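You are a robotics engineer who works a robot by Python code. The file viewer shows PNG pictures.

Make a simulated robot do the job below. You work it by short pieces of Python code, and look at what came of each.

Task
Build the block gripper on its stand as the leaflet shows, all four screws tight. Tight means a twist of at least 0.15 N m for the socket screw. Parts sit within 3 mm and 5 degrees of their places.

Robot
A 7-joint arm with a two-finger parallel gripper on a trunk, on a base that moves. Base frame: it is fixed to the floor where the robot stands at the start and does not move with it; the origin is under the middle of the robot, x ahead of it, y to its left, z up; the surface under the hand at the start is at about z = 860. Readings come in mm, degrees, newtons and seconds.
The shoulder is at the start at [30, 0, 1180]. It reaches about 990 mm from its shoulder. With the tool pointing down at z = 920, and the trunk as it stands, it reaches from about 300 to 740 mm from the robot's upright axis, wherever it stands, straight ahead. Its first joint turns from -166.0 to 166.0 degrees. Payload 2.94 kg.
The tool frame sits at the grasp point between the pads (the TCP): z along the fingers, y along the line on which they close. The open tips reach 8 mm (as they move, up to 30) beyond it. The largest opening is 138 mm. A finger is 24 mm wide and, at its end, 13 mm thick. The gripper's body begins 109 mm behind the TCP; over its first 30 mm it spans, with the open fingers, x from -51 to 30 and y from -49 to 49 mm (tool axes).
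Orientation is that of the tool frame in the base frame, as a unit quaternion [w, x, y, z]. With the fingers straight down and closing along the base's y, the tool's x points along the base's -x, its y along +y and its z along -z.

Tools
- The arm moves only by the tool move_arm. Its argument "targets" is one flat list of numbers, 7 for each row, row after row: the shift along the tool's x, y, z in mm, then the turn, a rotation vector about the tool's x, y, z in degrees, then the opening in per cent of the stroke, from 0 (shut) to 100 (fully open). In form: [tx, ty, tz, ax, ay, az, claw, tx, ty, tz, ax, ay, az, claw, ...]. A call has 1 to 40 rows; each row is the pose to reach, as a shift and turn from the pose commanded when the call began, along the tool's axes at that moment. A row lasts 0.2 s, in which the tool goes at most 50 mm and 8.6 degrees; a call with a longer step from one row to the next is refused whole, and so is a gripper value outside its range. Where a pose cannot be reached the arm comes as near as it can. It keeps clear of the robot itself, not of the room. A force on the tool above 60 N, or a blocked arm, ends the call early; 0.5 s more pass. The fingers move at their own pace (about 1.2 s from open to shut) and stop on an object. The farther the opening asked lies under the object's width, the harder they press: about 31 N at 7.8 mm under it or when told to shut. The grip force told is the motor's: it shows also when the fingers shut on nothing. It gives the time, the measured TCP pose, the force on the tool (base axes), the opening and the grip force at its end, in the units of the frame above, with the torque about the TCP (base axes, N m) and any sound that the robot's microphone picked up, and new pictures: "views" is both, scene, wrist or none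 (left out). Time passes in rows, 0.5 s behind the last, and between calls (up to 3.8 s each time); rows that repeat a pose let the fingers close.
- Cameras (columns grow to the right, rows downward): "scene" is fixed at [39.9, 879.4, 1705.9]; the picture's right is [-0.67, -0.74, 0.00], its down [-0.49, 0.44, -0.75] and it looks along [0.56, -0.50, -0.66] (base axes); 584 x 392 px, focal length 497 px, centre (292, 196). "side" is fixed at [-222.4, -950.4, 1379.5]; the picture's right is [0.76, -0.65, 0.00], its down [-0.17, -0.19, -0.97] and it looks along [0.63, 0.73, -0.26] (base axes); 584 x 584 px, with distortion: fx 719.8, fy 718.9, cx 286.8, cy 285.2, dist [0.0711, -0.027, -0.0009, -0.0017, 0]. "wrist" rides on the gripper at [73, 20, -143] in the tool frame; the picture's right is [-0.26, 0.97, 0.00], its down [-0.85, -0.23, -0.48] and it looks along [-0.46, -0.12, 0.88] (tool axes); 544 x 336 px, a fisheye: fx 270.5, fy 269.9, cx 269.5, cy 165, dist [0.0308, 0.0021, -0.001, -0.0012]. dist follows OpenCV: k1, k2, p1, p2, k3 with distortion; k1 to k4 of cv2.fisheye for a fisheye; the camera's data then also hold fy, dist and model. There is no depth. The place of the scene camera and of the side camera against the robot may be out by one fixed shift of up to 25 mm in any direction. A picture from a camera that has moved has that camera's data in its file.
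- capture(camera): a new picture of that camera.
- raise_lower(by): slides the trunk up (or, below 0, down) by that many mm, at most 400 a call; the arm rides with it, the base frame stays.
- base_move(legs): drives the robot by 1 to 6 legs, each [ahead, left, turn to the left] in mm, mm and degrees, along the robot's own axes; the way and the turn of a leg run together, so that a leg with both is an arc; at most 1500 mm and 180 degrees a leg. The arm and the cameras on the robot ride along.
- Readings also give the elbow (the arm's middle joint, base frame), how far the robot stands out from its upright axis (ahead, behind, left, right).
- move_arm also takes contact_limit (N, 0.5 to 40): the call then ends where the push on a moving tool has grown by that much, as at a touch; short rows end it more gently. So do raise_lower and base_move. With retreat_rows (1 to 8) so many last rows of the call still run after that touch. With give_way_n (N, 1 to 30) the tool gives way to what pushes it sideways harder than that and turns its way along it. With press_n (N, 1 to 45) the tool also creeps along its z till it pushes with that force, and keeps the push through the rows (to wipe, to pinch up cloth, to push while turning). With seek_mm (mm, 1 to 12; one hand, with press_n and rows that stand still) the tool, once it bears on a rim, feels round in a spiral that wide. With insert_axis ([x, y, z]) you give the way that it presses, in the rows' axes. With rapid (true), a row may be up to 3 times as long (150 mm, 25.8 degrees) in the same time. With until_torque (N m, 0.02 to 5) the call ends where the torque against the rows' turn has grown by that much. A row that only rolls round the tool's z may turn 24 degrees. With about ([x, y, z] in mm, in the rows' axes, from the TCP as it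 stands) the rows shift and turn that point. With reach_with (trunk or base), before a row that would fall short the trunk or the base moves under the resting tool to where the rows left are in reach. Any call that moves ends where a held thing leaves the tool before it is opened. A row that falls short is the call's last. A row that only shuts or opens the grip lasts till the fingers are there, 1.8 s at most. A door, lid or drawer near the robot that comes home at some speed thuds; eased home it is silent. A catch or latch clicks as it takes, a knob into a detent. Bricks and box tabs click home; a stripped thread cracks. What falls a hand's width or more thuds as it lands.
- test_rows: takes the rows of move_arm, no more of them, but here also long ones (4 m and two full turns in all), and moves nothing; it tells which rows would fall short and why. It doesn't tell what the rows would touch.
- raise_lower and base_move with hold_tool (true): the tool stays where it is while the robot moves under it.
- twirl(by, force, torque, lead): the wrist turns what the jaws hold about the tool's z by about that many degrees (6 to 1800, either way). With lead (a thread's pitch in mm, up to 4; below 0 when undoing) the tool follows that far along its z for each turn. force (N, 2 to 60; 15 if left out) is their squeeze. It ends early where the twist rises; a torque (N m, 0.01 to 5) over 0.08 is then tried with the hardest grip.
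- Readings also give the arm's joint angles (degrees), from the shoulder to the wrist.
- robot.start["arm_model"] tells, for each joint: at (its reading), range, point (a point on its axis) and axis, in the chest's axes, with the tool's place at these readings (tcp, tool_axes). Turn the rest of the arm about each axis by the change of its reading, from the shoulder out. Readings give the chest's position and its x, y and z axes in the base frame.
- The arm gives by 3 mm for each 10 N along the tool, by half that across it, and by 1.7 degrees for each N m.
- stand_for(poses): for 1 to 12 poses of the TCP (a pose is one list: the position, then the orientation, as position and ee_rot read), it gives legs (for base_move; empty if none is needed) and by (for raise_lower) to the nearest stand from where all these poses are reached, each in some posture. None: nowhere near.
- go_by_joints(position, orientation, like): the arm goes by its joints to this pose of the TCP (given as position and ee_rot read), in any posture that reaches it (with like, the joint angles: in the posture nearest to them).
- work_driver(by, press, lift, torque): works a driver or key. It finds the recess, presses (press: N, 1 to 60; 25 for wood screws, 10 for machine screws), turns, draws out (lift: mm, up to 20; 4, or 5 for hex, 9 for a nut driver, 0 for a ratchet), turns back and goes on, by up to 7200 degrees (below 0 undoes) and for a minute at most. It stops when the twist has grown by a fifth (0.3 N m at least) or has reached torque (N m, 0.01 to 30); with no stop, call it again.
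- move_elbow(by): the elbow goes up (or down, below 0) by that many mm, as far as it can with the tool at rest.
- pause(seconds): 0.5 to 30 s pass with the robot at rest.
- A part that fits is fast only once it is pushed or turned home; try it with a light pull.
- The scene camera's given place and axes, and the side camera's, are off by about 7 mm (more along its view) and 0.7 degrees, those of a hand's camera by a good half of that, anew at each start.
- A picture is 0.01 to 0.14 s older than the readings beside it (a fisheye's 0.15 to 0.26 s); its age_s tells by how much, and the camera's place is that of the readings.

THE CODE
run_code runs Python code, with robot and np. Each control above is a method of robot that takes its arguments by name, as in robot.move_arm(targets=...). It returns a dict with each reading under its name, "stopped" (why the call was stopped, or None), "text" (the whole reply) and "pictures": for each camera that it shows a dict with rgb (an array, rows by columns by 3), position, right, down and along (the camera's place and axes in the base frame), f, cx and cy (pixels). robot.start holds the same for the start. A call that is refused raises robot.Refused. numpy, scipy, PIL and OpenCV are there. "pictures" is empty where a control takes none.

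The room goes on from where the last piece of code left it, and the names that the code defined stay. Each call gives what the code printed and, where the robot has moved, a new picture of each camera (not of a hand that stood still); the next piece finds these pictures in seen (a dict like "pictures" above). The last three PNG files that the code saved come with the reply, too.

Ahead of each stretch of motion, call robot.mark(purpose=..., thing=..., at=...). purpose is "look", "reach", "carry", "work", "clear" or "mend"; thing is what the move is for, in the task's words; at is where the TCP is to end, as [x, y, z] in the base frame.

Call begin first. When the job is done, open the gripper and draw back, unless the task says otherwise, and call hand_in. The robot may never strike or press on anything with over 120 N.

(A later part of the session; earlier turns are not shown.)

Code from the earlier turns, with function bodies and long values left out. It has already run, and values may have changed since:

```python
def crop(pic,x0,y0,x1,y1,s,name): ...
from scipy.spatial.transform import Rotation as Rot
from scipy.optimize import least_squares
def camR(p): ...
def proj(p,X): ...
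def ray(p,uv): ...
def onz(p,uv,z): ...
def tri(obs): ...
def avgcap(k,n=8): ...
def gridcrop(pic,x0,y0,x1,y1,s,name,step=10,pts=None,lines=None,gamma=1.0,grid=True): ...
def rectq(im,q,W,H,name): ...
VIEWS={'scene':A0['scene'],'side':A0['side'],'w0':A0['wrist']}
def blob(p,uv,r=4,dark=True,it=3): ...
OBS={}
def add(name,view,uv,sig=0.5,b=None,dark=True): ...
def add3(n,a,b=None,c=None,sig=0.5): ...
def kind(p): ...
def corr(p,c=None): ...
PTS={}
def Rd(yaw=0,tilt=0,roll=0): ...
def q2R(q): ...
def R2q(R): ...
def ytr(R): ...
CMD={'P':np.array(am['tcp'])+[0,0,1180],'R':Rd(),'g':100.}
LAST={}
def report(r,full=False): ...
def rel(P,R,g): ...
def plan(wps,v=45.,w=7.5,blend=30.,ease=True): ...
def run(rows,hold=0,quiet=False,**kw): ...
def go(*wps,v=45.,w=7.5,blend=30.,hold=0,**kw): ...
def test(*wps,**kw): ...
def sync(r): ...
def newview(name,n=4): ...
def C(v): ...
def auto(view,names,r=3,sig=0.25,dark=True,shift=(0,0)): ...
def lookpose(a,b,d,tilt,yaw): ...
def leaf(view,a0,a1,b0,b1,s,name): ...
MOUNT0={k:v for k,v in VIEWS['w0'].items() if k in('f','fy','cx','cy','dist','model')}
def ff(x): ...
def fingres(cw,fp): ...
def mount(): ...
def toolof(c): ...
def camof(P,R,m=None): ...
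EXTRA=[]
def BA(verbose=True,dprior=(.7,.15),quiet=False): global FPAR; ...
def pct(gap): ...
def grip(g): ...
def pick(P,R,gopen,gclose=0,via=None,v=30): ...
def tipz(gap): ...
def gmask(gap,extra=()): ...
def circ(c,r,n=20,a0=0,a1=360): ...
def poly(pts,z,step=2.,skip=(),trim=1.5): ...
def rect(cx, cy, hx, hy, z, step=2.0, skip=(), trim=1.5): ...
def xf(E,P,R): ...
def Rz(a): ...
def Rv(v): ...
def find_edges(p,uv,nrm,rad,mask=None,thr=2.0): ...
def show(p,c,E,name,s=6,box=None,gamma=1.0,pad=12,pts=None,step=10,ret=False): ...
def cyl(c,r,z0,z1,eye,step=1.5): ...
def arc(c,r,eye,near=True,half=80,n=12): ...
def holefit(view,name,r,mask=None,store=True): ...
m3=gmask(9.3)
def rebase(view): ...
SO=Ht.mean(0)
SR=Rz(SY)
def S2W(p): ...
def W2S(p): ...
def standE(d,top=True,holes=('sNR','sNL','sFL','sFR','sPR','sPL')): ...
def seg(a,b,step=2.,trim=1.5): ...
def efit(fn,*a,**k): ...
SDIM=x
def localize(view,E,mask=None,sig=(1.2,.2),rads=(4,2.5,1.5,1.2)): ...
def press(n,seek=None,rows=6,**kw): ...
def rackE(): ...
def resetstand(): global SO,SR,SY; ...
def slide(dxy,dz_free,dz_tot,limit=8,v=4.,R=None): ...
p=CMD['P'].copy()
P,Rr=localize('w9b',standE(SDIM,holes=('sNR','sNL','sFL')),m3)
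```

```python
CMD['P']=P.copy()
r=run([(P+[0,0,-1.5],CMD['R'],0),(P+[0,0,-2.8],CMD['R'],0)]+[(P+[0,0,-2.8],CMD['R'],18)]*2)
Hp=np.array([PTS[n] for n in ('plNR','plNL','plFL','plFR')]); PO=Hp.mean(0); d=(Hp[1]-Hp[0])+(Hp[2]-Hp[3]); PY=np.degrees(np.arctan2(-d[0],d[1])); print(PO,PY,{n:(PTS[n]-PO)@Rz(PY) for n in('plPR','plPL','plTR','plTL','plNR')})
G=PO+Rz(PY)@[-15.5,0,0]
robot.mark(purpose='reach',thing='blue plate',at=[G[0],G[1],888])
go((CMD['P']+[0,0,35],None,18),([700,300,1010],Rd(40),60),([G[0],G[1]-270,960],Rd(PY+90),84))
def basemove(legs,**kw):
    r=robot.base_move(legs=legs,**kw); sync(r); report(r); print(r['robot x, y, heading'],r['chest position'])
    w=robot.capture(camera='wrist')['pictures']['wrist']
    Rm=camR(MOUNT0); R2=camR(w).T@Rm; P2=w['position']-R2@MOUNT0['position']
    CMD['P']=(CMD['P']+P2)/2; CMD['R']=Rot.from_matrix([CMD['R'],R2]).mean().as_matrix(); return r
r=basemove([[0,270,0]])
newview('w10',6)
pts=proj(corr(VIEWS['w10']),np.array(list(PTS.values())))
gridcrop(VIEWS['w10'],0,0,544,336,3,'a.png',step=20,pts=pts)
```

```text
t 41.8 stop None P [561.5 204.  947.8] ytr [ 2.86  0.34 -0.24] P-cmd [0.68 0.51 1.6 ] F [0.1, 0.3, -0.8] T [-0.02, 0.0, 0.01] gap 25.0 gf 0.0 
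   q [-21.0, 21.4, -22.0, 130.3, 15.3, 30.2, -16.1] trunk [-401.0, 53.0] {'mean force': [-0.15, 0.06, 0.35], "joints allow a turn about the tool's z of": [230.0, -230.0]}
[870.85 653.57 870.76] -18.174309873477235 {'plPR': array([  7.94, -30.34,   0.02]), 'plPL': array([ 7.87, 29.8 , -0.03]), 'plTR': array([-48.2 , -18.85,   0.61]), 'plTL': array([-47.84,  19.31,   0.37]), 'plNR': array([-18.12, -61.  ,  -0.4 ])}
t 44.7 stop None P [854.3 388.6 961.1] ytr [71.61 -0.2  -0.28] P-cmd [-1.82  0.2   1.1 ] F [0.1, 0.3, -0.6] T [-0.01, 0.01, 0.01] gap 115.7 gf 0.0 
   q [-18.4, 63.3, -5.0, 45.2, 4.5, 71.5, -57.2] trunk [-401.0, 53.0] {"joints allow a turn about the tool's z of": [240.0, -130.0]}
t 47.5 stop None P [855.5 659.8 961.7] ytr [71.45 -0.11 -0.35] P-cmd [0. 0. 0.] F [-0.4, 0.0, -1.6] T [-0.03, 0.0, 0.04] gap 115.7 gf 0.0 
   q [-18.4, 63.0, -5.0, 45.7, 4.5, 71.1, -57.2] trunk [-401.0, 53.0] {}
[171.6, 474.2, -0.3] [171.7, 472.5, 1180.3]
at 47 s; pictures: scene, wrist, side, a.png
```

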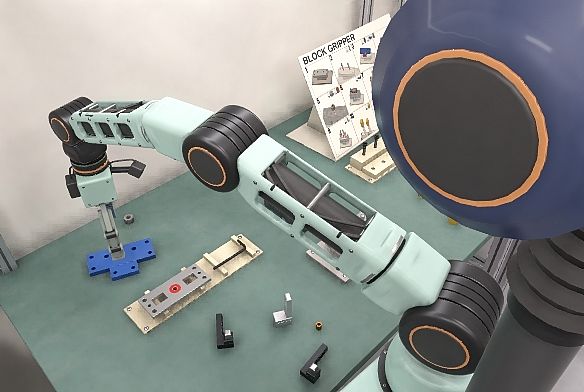

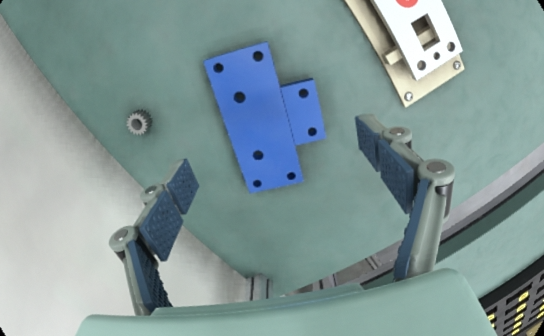

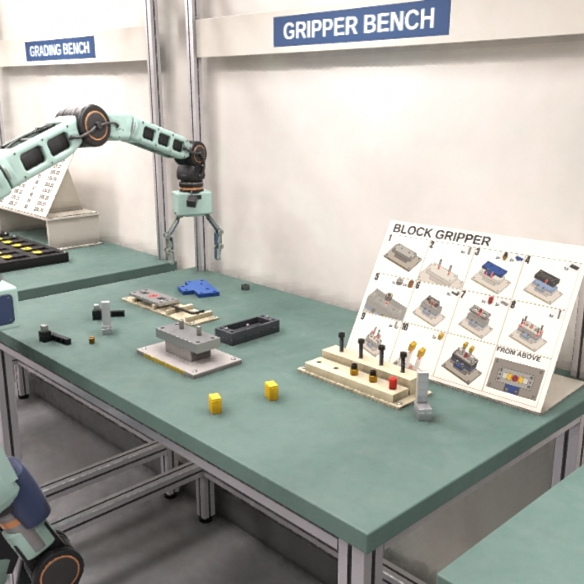

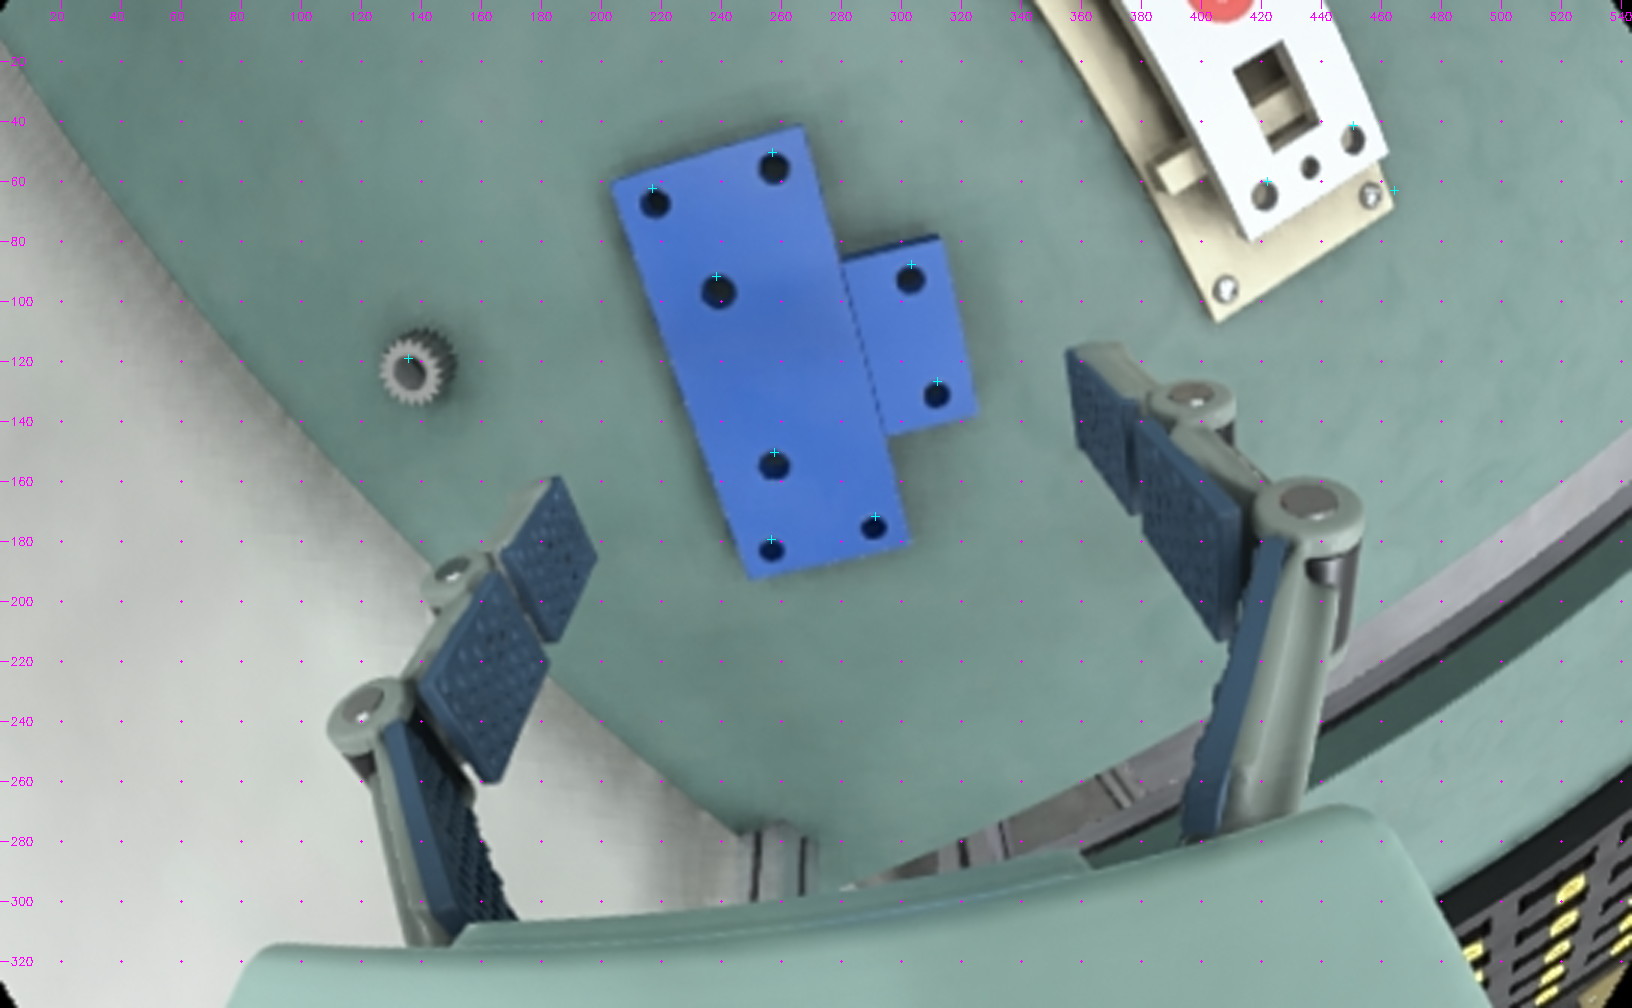

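```python
def holefit(view,name,r,mask=None,shift=(0,0),sig=0.15):
    c=C(view); X=PTS[name]; X=onz(c,proj(c,X)[0]+shift,X[2])
    x=efit(lambda x:[(VIEWS[view],c,circ(X+[x[0],x[1],0],x[2],28),mask)],[0,0,r],[3,3,1])
    OBS[name][view]=(proj(c,X+[x[0],x[1],0])[0],sig)
for n,rr in dict(plFR=4.5,plNR=4.5,plFL=4.5,plNL=4.5,plPR=5.3,plPL=5.3,plTR=4.3,plTL=4.3,cvNL=4.5,cvFL=4.5).items(): print(n,end=' '); holefit('w10',n,rr,None,(0,4.5))
add('pinion','w10',(136,123.7),0.4); add('ktNL','w10',(464,68.5),0.5)
EXTRA.append(lambda X:np.array([X[n][2]-X['plFR'][2] for n in ('plNR','plFL','plNL','plPR','plPL','plTR','plTL')]+[X[n][2]-X['cvC'][2] for n in ('cvNR','cvFL','cvNL','cvFR')])/0.1)
BA(['sPL','pinion','plFR','cvC','ktNL','rkNL']); resetstand()
Hp=np.array([PTS[n] for n in ('plNR','plNL','plFL','plFR')]); PO=Hp.mean(0); d=(Hp[1]-Hp[0])+(Hp[2]-Hp[3]); PY=np.degrees(np.arctan2(-d[0],d[1])); print(PO,PY,{n:(PTS[n]-PO)@Rz(PY) for n in('plPR','plPL','plTR','plTL','plNR')})
def plateE(d=(29,71,60,29),holes=True):
    E=[poly([(-d[0],-d[1]),(-d[0],-d[3]),(-d[2],-d[3]),(-d[2],d[3]),(-d[0],d[3]),(-d[0],d[1]),(d[0],d[1]),(d[0],-d[1])],0,2.5)]
    if holes: E+=[circ([x,y,0],4.5) for x in(-18,18) for y in(-61,61)]+[circ([8,y,0],5.3) for y in(-30,30)]+[circ([-48,y,0],4.4) for y in(-19,19)]
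    return np.vstack(E)
x=efit(lambda x:[(VIEWS['w10'],C('w10'),xf(plateE(x),PO,Rz(PY)),None)],[29,71,60,29],[2]*4); PDIM=x
show(VIEWS['w10'],C('w10'),xf(plateE(PDIM),PO,Rz(PY)),'a.png',6)
gridcrop(VIEWS['w10'],115,100,165,145,18,'b.png',step=5)
print([onz(C('w10'),uv,860.5) for uv in [(20,35),(100,135),(190,230),(245,278)]])
```

```text
plFR efit n=28 med|e|=0.17 x [-0.18  0.9   4.33] sd [0.2  0.2  0.14]
plNR efit n=28 med|e|=0.11 x [0.09 0.94 4.42] sd [0.17 0.17 0.12]
plFL efit n=28 med|e|=0.06 x [-0.47 -0.71  4.31] sd [0.19 0.21 0.14]
plNL efit n=28 med|e|=0.08 x [ 0.05 -0.84  4.31] sd [0.19 0.21 0.14]
plPR efit n=28 med|e|=0.05 x [-0.01  0.94  5.19] sd [0.17 0.16 0.11]
plPL efit n=28 med|e|=0.08 x [0.09 0.06 5.09] sd [0.19 0.19 0.13]
plTR efit n=28 med|e|=0.07 x [0.37 0.4  4.23] sd [0.16 0.16 0.11]
plTL efit n=28 med|e|=0.06 x [ 0.11 -0.01  4.17] sd [0.17 0.18 0.12]
cvNL efit n=28 med|e|=0.05 x [0.14 0.31 4.48] sd [0.18 0.17 0.12]
cvFL efit n=28 med|e|=0.07 x [0.9  0.09 4.49] sd [0.17 0.17 0.12]
wrist [-0.92 -2.57 -3.03 -0.07 -0.33 -0.2 ] sd [0.35 0.6  0.89 0.15 0.1  0.06] F [ 8.16 29.01 12.1   0.36]
scene 61 rms 0.21 [] 
side 60 rms 0.30 [] 
w0 38 rms 0.41 [] 
w1 32 rms 0.20 [] est-cmd [1.37 0.64 0.88] [ 0.08 -0.1   0.01]
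w3 14 rms 0.08 [] est-cmd [ 2.18 -0.59  1.55] [ 0.03  0.02 -0.05]
w2 19 rms 0.18 [] est-cmd [ 1.61 -0.04  0.56] [-0.24 -0.31 -0.13]
w6 12 rms 0.23 [] est-cmd [ 1.36 -0.88  1.7 ] [ 0.07 -0.31 -0.01]
w10 12 rms 0.07 [] est-cmd [ 0.66 -0.83 -0.06] [-0.08  0.06  0.12]
sPL [558.2 263.8 913. ] | pinion [971.6 586.2 871.2] | plFR [870.9 593.2 869.8] | cvC [700.1 620.2 882.7] | ktNL [659.5 717.2 861.4] | rkNL [673.8  33.1 861.4] | 
[551.48 233.37 913.03] 2.71463953756449
[873.07 656.94 869.79] -18.4430056145263 {'plPR': array([  7.98, -30.15,   0.  ]), 'plPL': array([ 8.02, 30.01, -0.  ]), 'plTR': array([-48.21, -19.16,   0.  ]), 'plTL': array([-48.2 ,  19.06,   0.  ]), 'plNR': array([-18.08, -61.27,  -0.  ])}
efit n=341 med|e|=0.15 x [29.06 71.02 60.12 29.1 ] sd [0.08 0.11 0.14 0.16]
[array([1035.47,  404.3 ,  860.5 ]), array([1027.13,  567.27,  860.5 ]), array([1025.11,  725.75,  860.5 ]), array([1022.13,  838.51,  860.5 ])]
at 47 s; pictures: a.png, b.png
```

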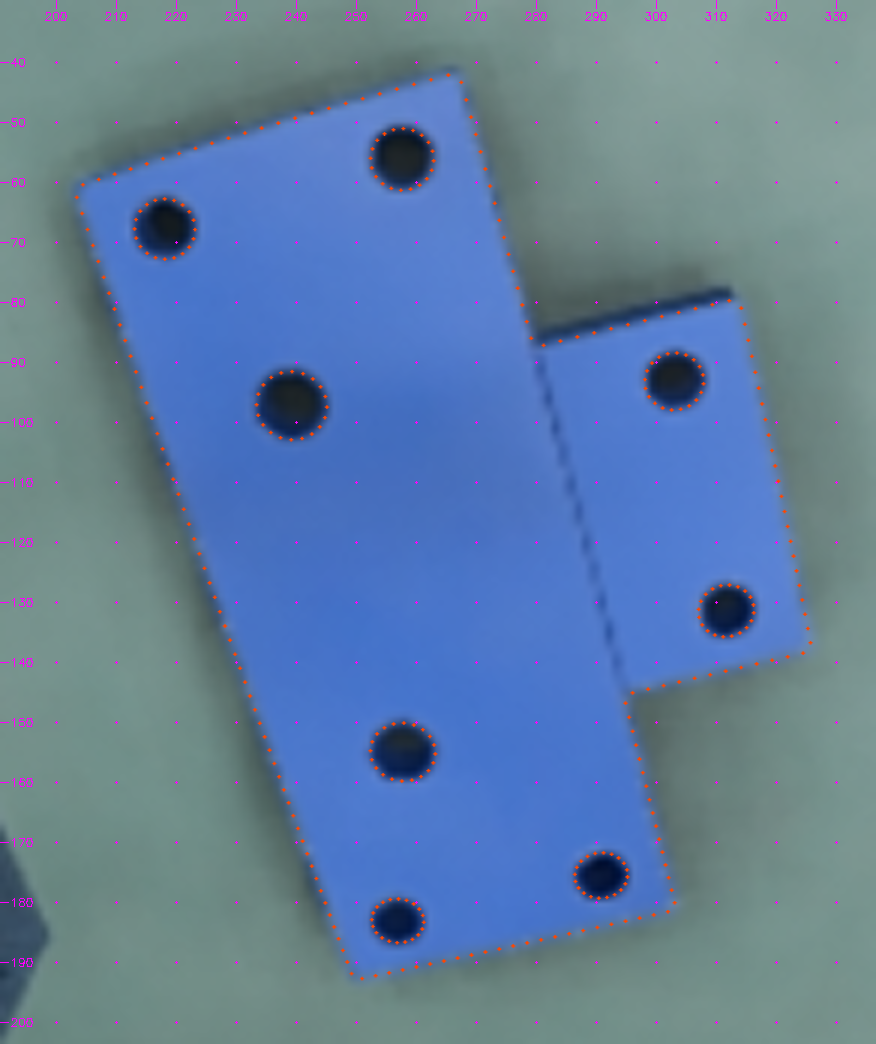

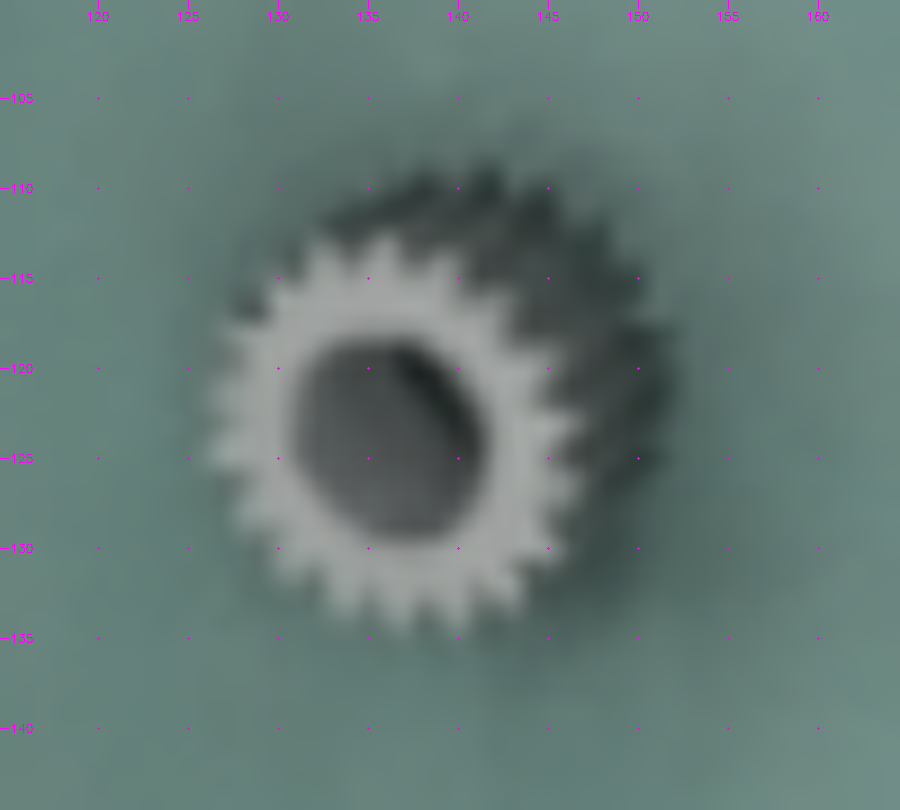

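```python
def tipfit(gap,obs):
    m=mount(); s=least_squares(lambda z:np.concatenate([proj(m,[sx*12.1,sy*(gap/2+z[1]),z[0]])[0]-uv for sy,sx,uv in obs]+[[(z[1]-.35)/.5]]),[20,.3]); return s.x,s.fun.round(1)
print(tipfit(115.7,[(-1,1,(186.3,157.8)),(-1,-1,(199.2,185.3)),(1,1,(354.4,116.3)),(1,-1,(358.2,149))]),tipz(115.7))
print(tipfit(9.3,[(-1,1,(260.8,133.0)),(1,1,(274,129.6))]),tipz(9.3),tipz(138.2),tipz(89))
def f(x):
    E1=np.vstack([seg([-60,-29,-x[0]],[-60,29,-x[0]]),seg([-29,31,-x[0]],[-29,71,-x[0]]),seg([-29,-40,-x[0]],[-29,-71,-x[0]]),seg([-60,-29,0],[-60,29,0]),seg([-29,31,0],[-29,71,0])])
    E2=np.vstack([seg([-29,-71,-x[0]],[29,-71,-x[0]]),seg([-60,-29,-x[0]],[-35,-29,-x[0]])])
    return [(VIEWS['scene'],C('scene'),xf(E1,PO,Rz(PY)),None),(VIEWS['side'],C('side'),xf(E2,PO,Rz(PY)),None)]
x=efit(f,[11],[3],rads=(1.5,1.2))
x=efit(lambda x:[(VIEWS['side'],C('side'),xf(np.vstack([seg([-60,-100,x[0]],[60,-100,x[0]]),seg([-60,-100,x[0]],[-60,100,x[0]])]),SO,SR),None)],[-55],[3],rads=(1.5,1.2)); print(SO[2]+x[0])
```

```text
(array([17.95,  0.35]), array([ 0.1, -0.3,  0.1,  0.6, -0.3, -0.2,  0.4, -0.1, -0. ])) 18.056550019766647
(array([27.69,  0.19]), array([-0.4, -0. ,  0.1, -0. , -0.3])) 28.08785540815284 7.936697590755628 25.327108334479284
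efit n=154 med|e|=0.13 x [12.05] sd [0.2]
efit n=160 med|e|=0.12 x [-56.71] sd [0.14]
856.3127960107666
at 47 s; pictures: none, as the robot has not moved
```

```python
P,Rr=toolof(C('w10')); CMD['P']=P; CMD['R']=Rr
G=PO+Rz(PY)@[-15.55,0,0]; R=Rd(PY+90)
r=pick([G[0],G[1],885.8],R,78,via=[G[0],G[1],915],v=25)
newview('w11',3)
def inhand(view,E,P0_,R0_,mask=None,sig=(2,1.),rads=(4,2.5,1.5,1.2),name=None,s=5):
    p=VIEWS[view]; m=mount()
    x=efit(lambda x:[(p,m,xf(E,P0_+x[:3],Rv(x[3:])@R0_),mask)],np.zeros(6),np.repeat(sig,3) if len(sig)==2 else sig,rads)
    P,R=P0_+x[:3],Rv(x[3:])@R0_
    if name: show(p,m,xf(E,P,R),name,s)
    return P,R
m89=gmask(89)
Ph,Rh=inhand('w11',plateE(PDIM),R.T@(PO-CMD['P']),R.T@Rz(PY),m89,name='a.png'); print(Ph,Rh)
```

```text
t 50.5 stop None P [857.7 661.6 888.6] ytr [71.61  0.41 -0.02] P-cmd [-0.62 -0.26  2.8 ] F [-0.3, -0.1, 7.0] T [0.04, 0.02, 0.0] gap 18.4 gf 26.1 
   q [-18.0, 69.5, -4.0, 45.0, 4.5, 65.3, -57.3] trunk [-401.0, 53.0] {'mean force': [-0.89, 0.18, 8.21], "joints allow a turn about the tool's z of": [240.0, -130.0]}
efit n=85 med|e|=0.24 x [-2.14  0.59  1.73  0.02  0.94  0.32] sd [0.78 0.45 1.34 0.82 0.97 0.44]
[ -2.14 -14.96  17.74] [[ 0.01 -1.   -0.02]
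 [-1.   -0.01  0.  ]
 [-0.    0.02 -1.  ]]
at 51 s; pictures: scene, wrist, side, a.png
```

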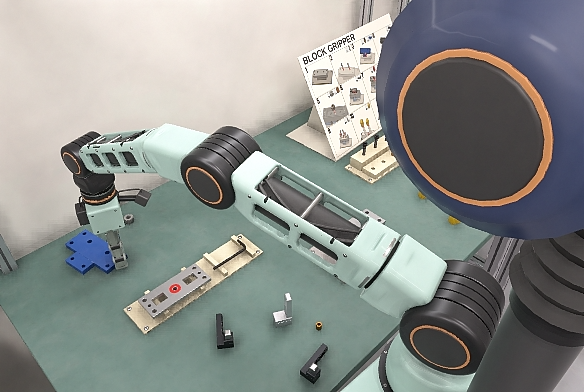

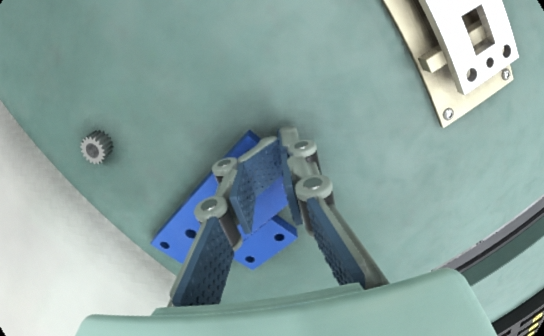

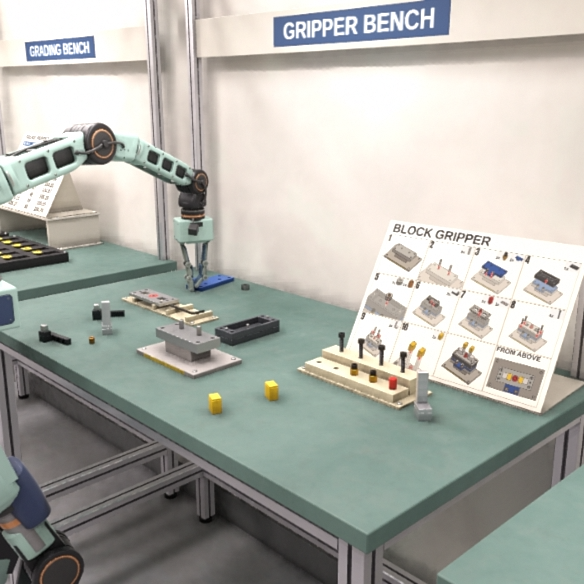

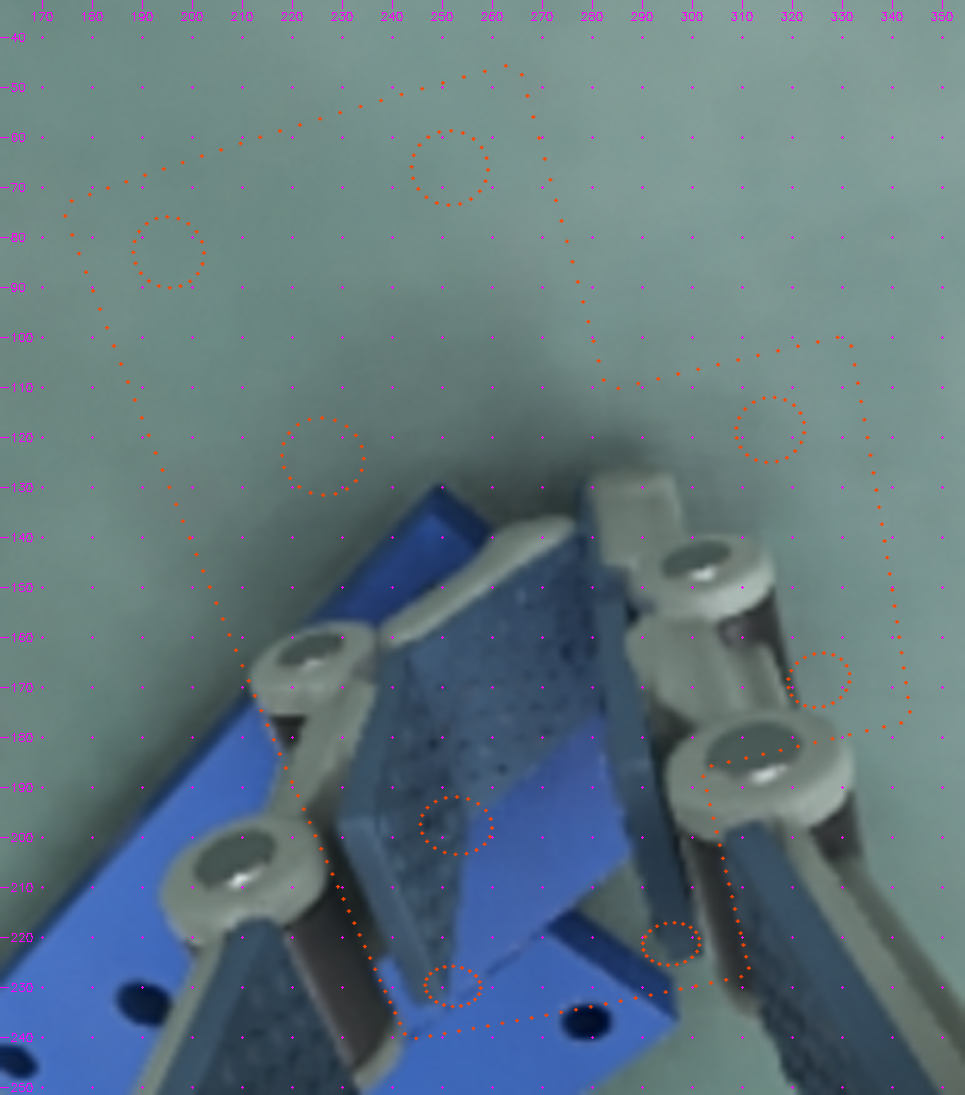

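```python
print(LAST['r']['text'])
SD={k:avgcap(k,4) for k in ('scene','side')}
gridcrop(SD['scene'],50,180,170,300,9,'a.png',step=10,gamma=.8)
gridcrop(SD['side'],160,220,270,310,11,'b.png',step=10,gamma=.8)
gridcrop(VIEWS['w11'],130,100,400,300,5,'c.png',step=10,gamma=.7)
```

```text
clock: 50.5
position: [857.7, 661.6, 888.6]
ee_rot: [0.003, -0.585, 0.811, 0.002]
force: [-0.3, -0.1, 7.0]
mean force: [-0.89, 0.18, 8.21]
torque: [0.04, 0.02, 0.0]
finger_gap: 18.4
grip_force: 26.1
joint angles: [-18.0, 69.5, -4.0, 45.0, 4.5, 65.3, -57.3]
elbow: [536.7, 574.2, 1271.0]
joints allow a turn about the tool's z of: [240.0, -130.0]
trunk travel left (down, up): [-401.0, 53.0]
robot x, y, heading: [171.6, 473.7, -0.3]
stands out: [738.0, 283.0, 283.0, 283.0]
chest position: [171.2, 471.7, 1181.2]
chest axes: [[1.0, -0.0069, 0.0009], [0.0069, 1.0, 0.0003], [-0.001, -0.0003, 1.0]]
at 51 s; pictures: a.png, b.png, c.png
```

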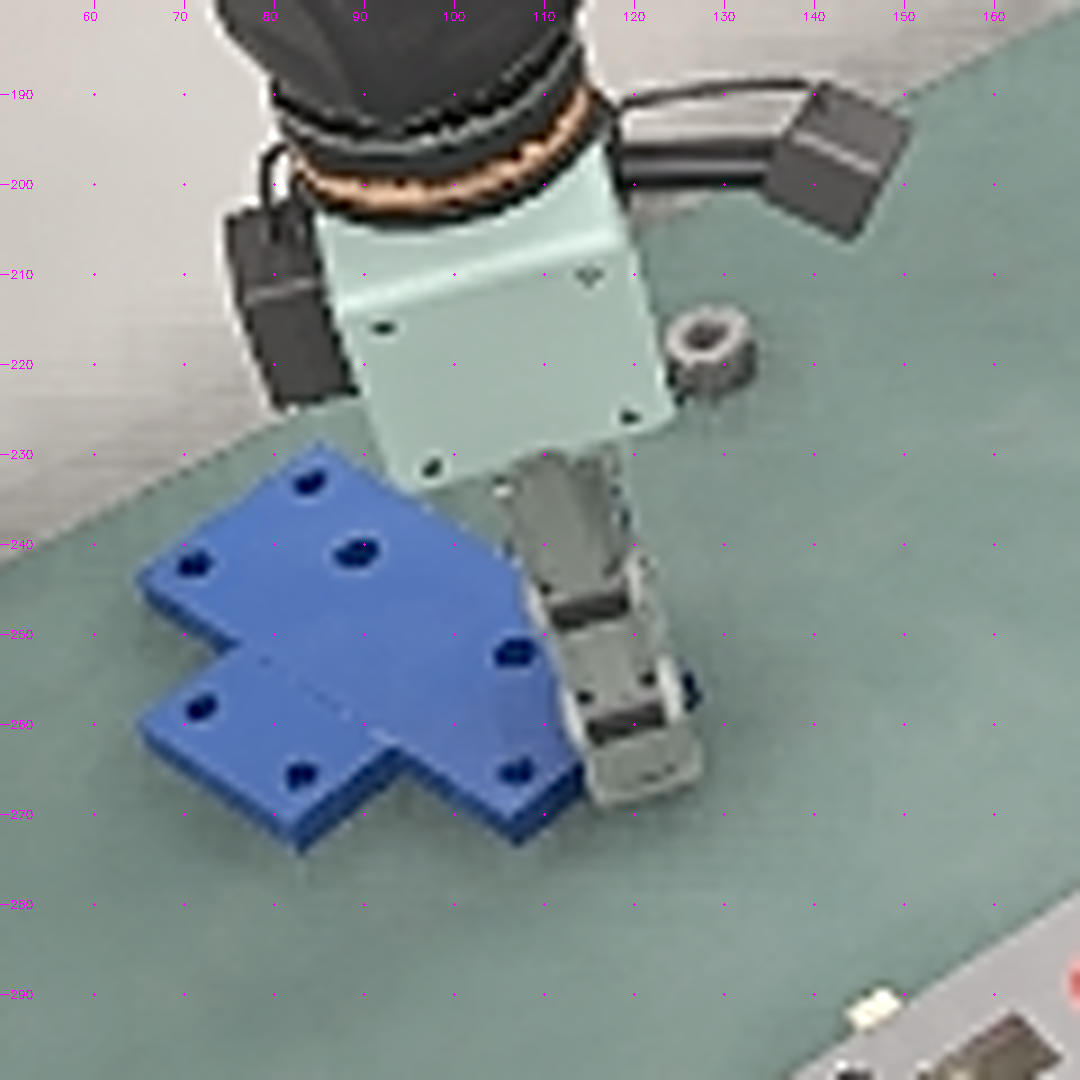

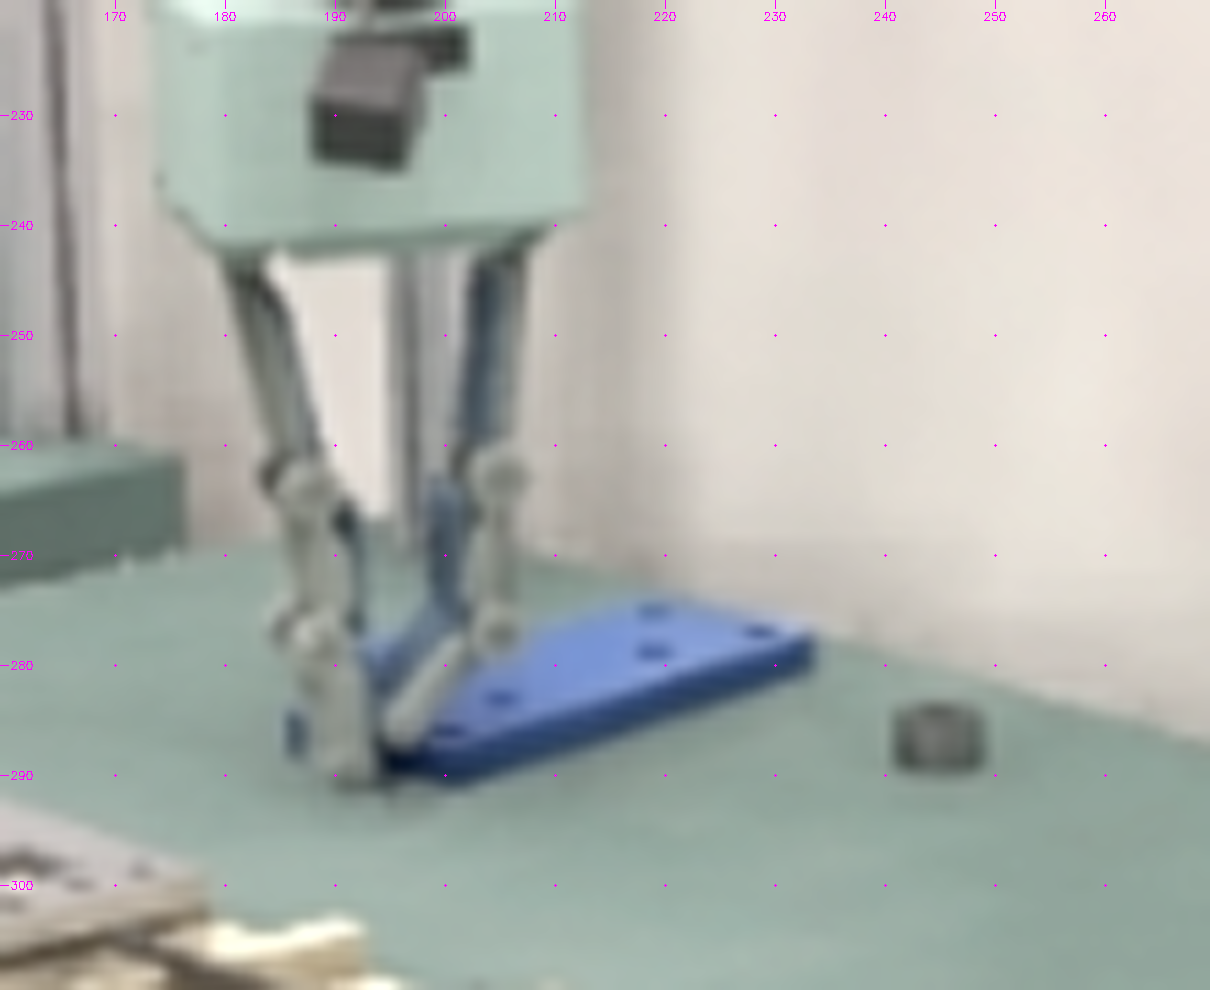

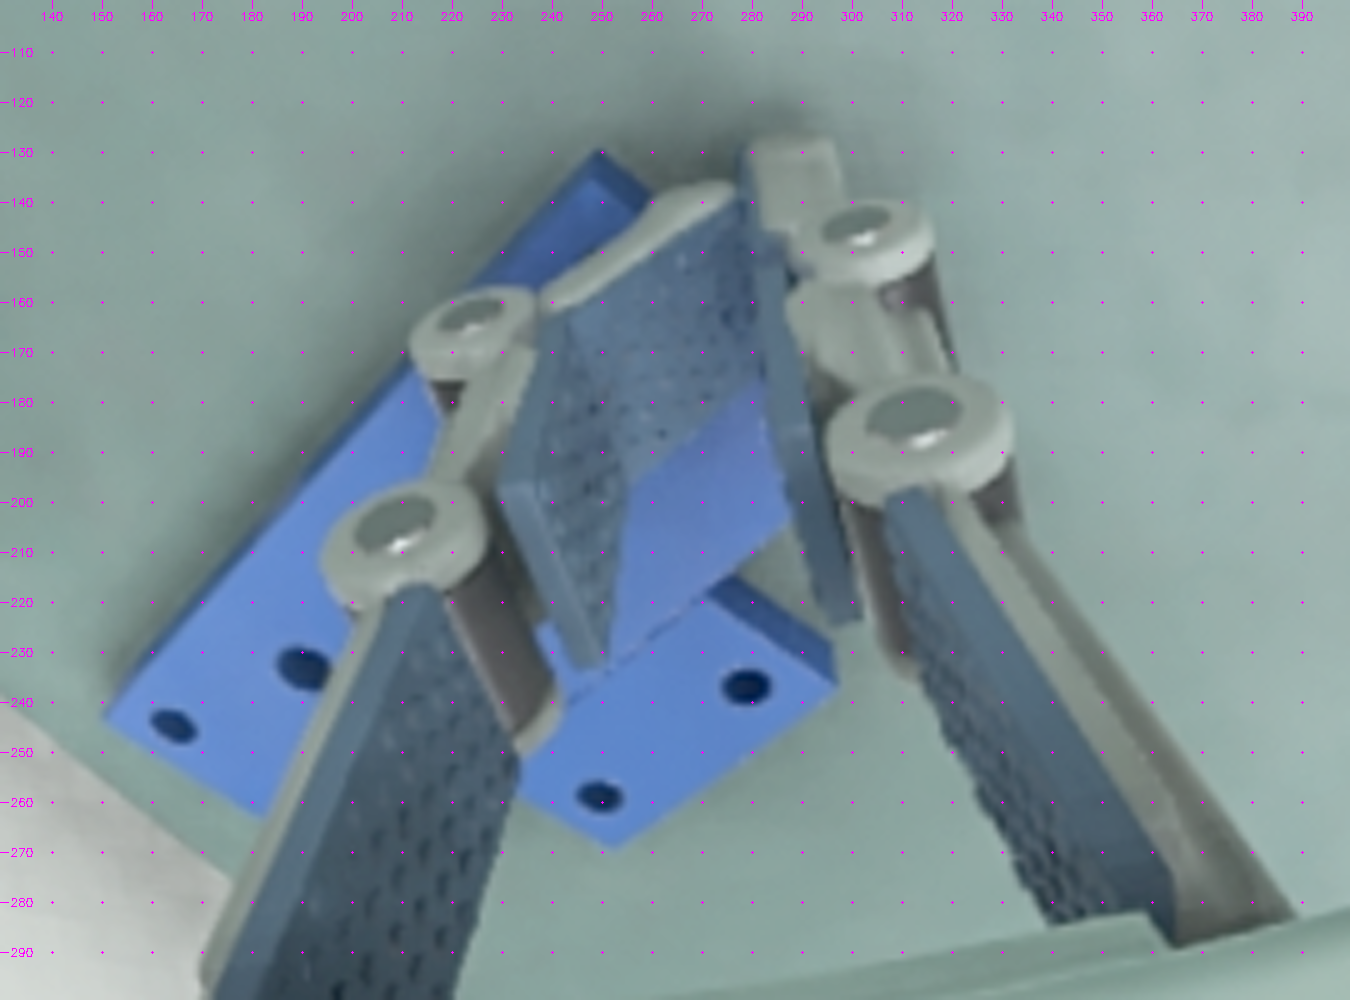

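```python
S=C(SD['scene']); D=C(SD['side'])
hl={'FL':((84,233.2),(18,61)),'NL':((71.1,242.2),(-18,61)),'PL':((89,241),(8,30)),'PR':((106.8,252),(8,-30)),'NR':((107,265.3),(-18,-61)),'TL':((71.9,258.1),(-48,19)),'TR':((83,265.6),(-48,-19))}
s=least_squares(lambda x:np.concatenate([proj(S,np.array([x[0],x[1],869.8])+Rz(x[2])@[*b,0])[0]-a for a,b in hl.values()]),[900,700,-70]); print(s.x,s.fun.round(1))
PO2=np.array([s.x[0],s.x[1],869.8]); PY2=s.x[2]
for n,uv in dict(cvNL=(507.5,51),cvFL=(472,75),pinion=(93.7,150.6)).items(): print(n,proj(corr(VIEWS['w11']),PTS[n]),uv)
Hc=np.array([PTS[n] for n in ('cvNR','cvNL','cvFL','cvFR')]); CO=Hc.mean(0); d=(Hc[1]-Hc[0])+(Hc[2]-Hc[3]); CY=np.degrees(np.arctan2(-d[0],d[1])); print(CO,CY)
def coverE(d=(29,71,10,19,50),z=0):
    return np.vstack([rect(0,0,d[0],d[1],z,2.5)]+[circ([x,y,z],4.5) for x in(-18,18) for y in(-61,61)]+[circ([0,y,z],3.3,14) for y in(-61,61)]+[rect(0,s*(d[3]+d[4])/2,d[2],(d[4]-d[3])/2,z,2.5) for s in(-1,1)])
x=efit(lambda x:[(VIEWS['w10'],C('w10'),xf(coverE(x),CO,Rz(CY)),None)],[29,71,9,22,48],[2]*5,rads=(4,3,2,1.2)); CDIM=x
mk=gmask(25); mk[130:235,215:300]=1
P,Rr=localize('w11',np.vstack([xf(coverE(CDIM),CO,Rz(CY)),xf(plateE(PDIM),PO2,Rz(PY2))]),mk)
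show(VIEWS['w11'],VIEWS['w11']['cam'],np.vstack([xf(coverE(CDIM),CO,Rz(CY)),xf(plateE(PDIM),PO2,Rz(PY2))]),'a.png',3,box=(0,0,544,336),step=20)
print([ (PO2+Rz(PY2)@[a,b,0]).round() for a,b in [(29,71),(-29,71),(-15.5,0)]])
```

```text
[926.42 691.91 -75.64] [-0.1 -0.1  0.   0.1  0.2  0.1 -0.1  0.  -0.2 -0.1  0.1  0.1  0.1 -0.1]
cvNL [[507.36  57.63]] (507.5, 51)
cvFL [[472.27  81.76]] (472, 75)
pinion [[ 93.59 156.67]] (93.7, 150.6)
[699.97 619.78 882.67] 2.399039732256489
efit n=160 med|e|=0.13 x [29.06 71.53  9.74 23.97 46.1 ] sd [0.1  0.16 0.16 0.21 0.24]
efit n=126 med|e|=0.16 x [ 2.67 -2.91  1.86 -0.08  0.14 -0.26] sd [0.23 0.31 0.37 0.29 0.11 0.11]
w11 tool [859.38 657.53 889.3 ] ytr [71.34  0.2   0.03] in stand [327.64 409.11 -23.73] est-cmd [ 1.06 -4.32  3.5 ]
[array([1002.,  681.,  870.]), array([988., 738., 870.]), array([923., 707., 870.])]
at 51 s; pictures: a.png
```

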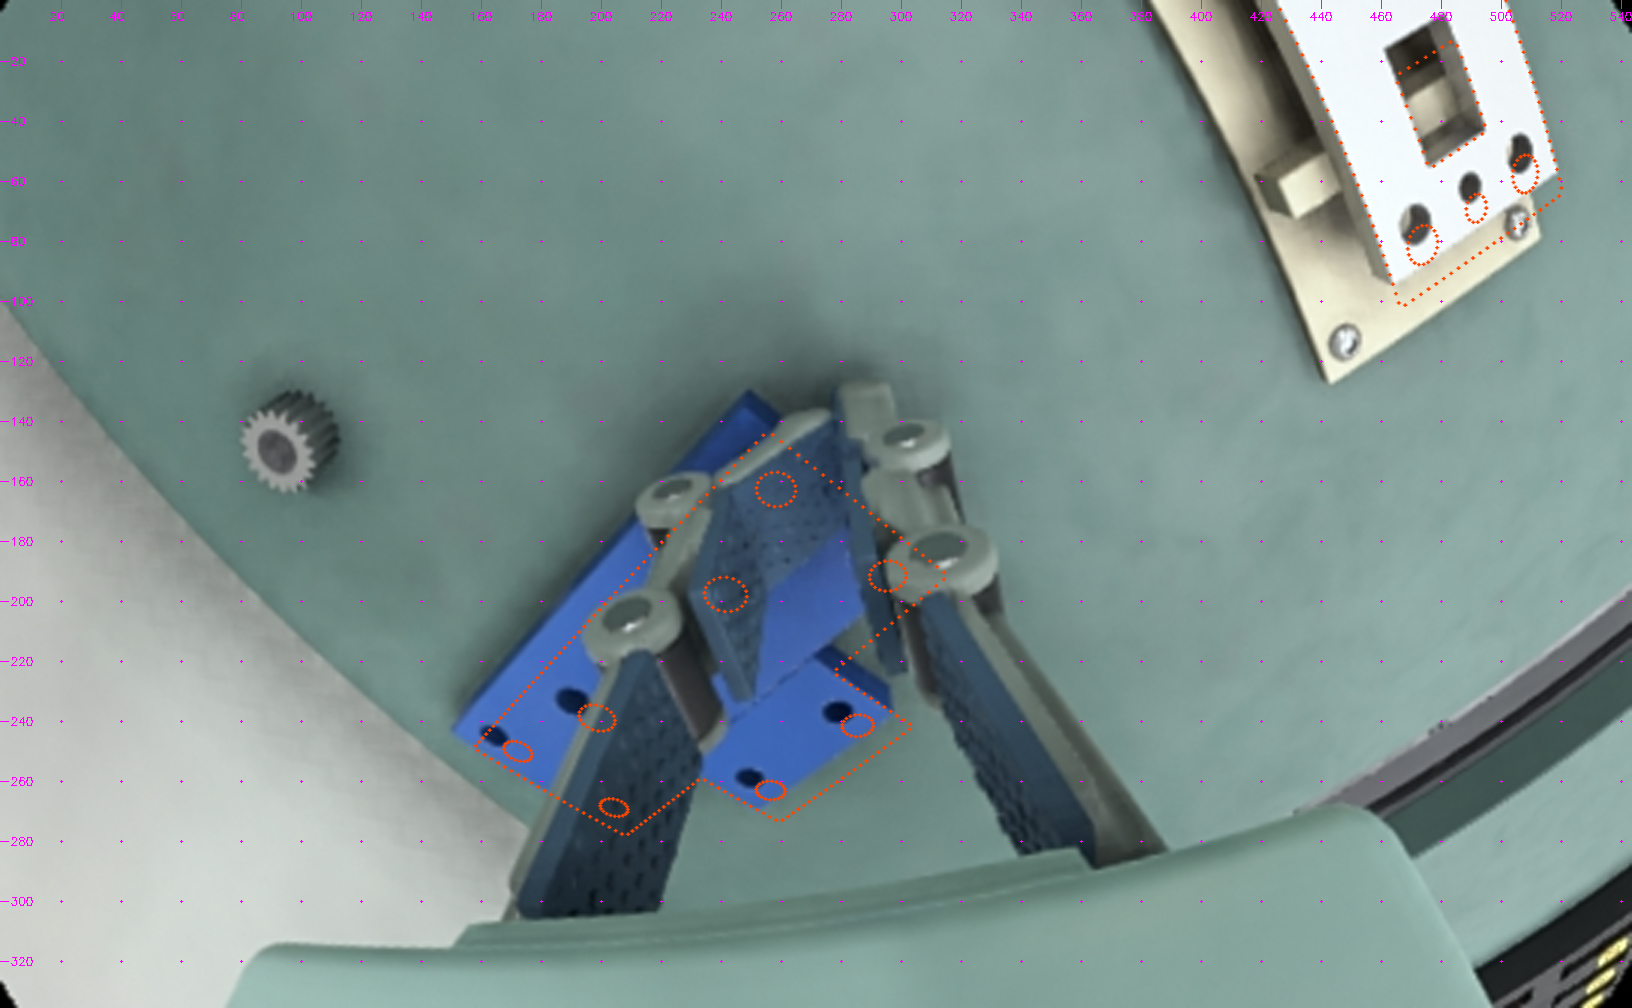

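```python
G=PO2+Rz(PY2)@[-15.55,0,0]; R=Rd(PY2+90)
robot.mark(purpose='mend',thing='blue plate: lift off and come over it again',at=[G[0],G[1],950])
r=run([(CMD['P']+[0,0,z],CMD['R'],g) for z,g in ((6,4),(14,10),(26,14))]+[(P_,R_,g_) for P_,R_,g_ in []],quiet=True)
go((CMD['P']+[0,0,20],None,30),([G[0]-57,G[1]-38,945],R,80))
def basemove(legs,**kw):
    r=robot.base_move(legs=legs,**kw); print(r['stopped']); r=robot.pause(seconds=0.5); sync(r); report(r); print(r['robot x, y, heading'],r['chest position'])
    w=robot.capture(camera='wrist')['pictures']['wrist']
    Rm=camR(MOUNT0); R2=camR(w).T@Rm; P2=w['position']-R2@MOUNT0['position']
    CMD['P']=(CMD['P']+P2)/2; CMD['R']=Rot.from_matrix([CMD['R'],R2]).mean().as_matrix(); return r
r=basemove([[56,38,0]])
newview('w12',6)
pts=proj(corr(VIEWS['w12']),np.array(list(PTS.values())))
show(VIEWS['w12'],corr(VIEWS['w12']),xf(plateE(PDIM),PO2,Rz(PY2)),'a.png',3,box=(0,0,544,336),step=20,pts=pts)
```

```text
t 54.0 stop None P [864.2 668.6 945. ] ytr [14.25 -0.    0.  ] P-cmd [-1.37 -0.37  0.  ] F [-0.8, 0.2, -0.3] T [-0.02, 0.01, 0.01] gap 110.0 gf 0.0 
   q [-21.1, 68.2, -12.6, 38.9, 12.1, 73.7, -1.6] trunk [-401.0, 53.0] {"joints allow a turn about the tool's z of": [180.0, -180.0]}
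None
t 55.7 stop None P [921.6 707.3 943.8] ytr [14.25  0.24  0.09] P-cmd [0. 0. 0.] F [0.2, 0.1, -0.4] T [0.01, 0.03, 0.01] gap 110.0 gf 0.1 
   q [-21.1, 68.1, -12.6, 39.2, 12.1, 73.4, -1.8] trunk [-401.0, 53.0] {'mean force': [-0.08, 0.0, 0.13]}
[228.4, 508.4, -0.1] [228.8, 509.7, 1180.1]
at 56 s; pictures: scene, wrist, side, a.png
```

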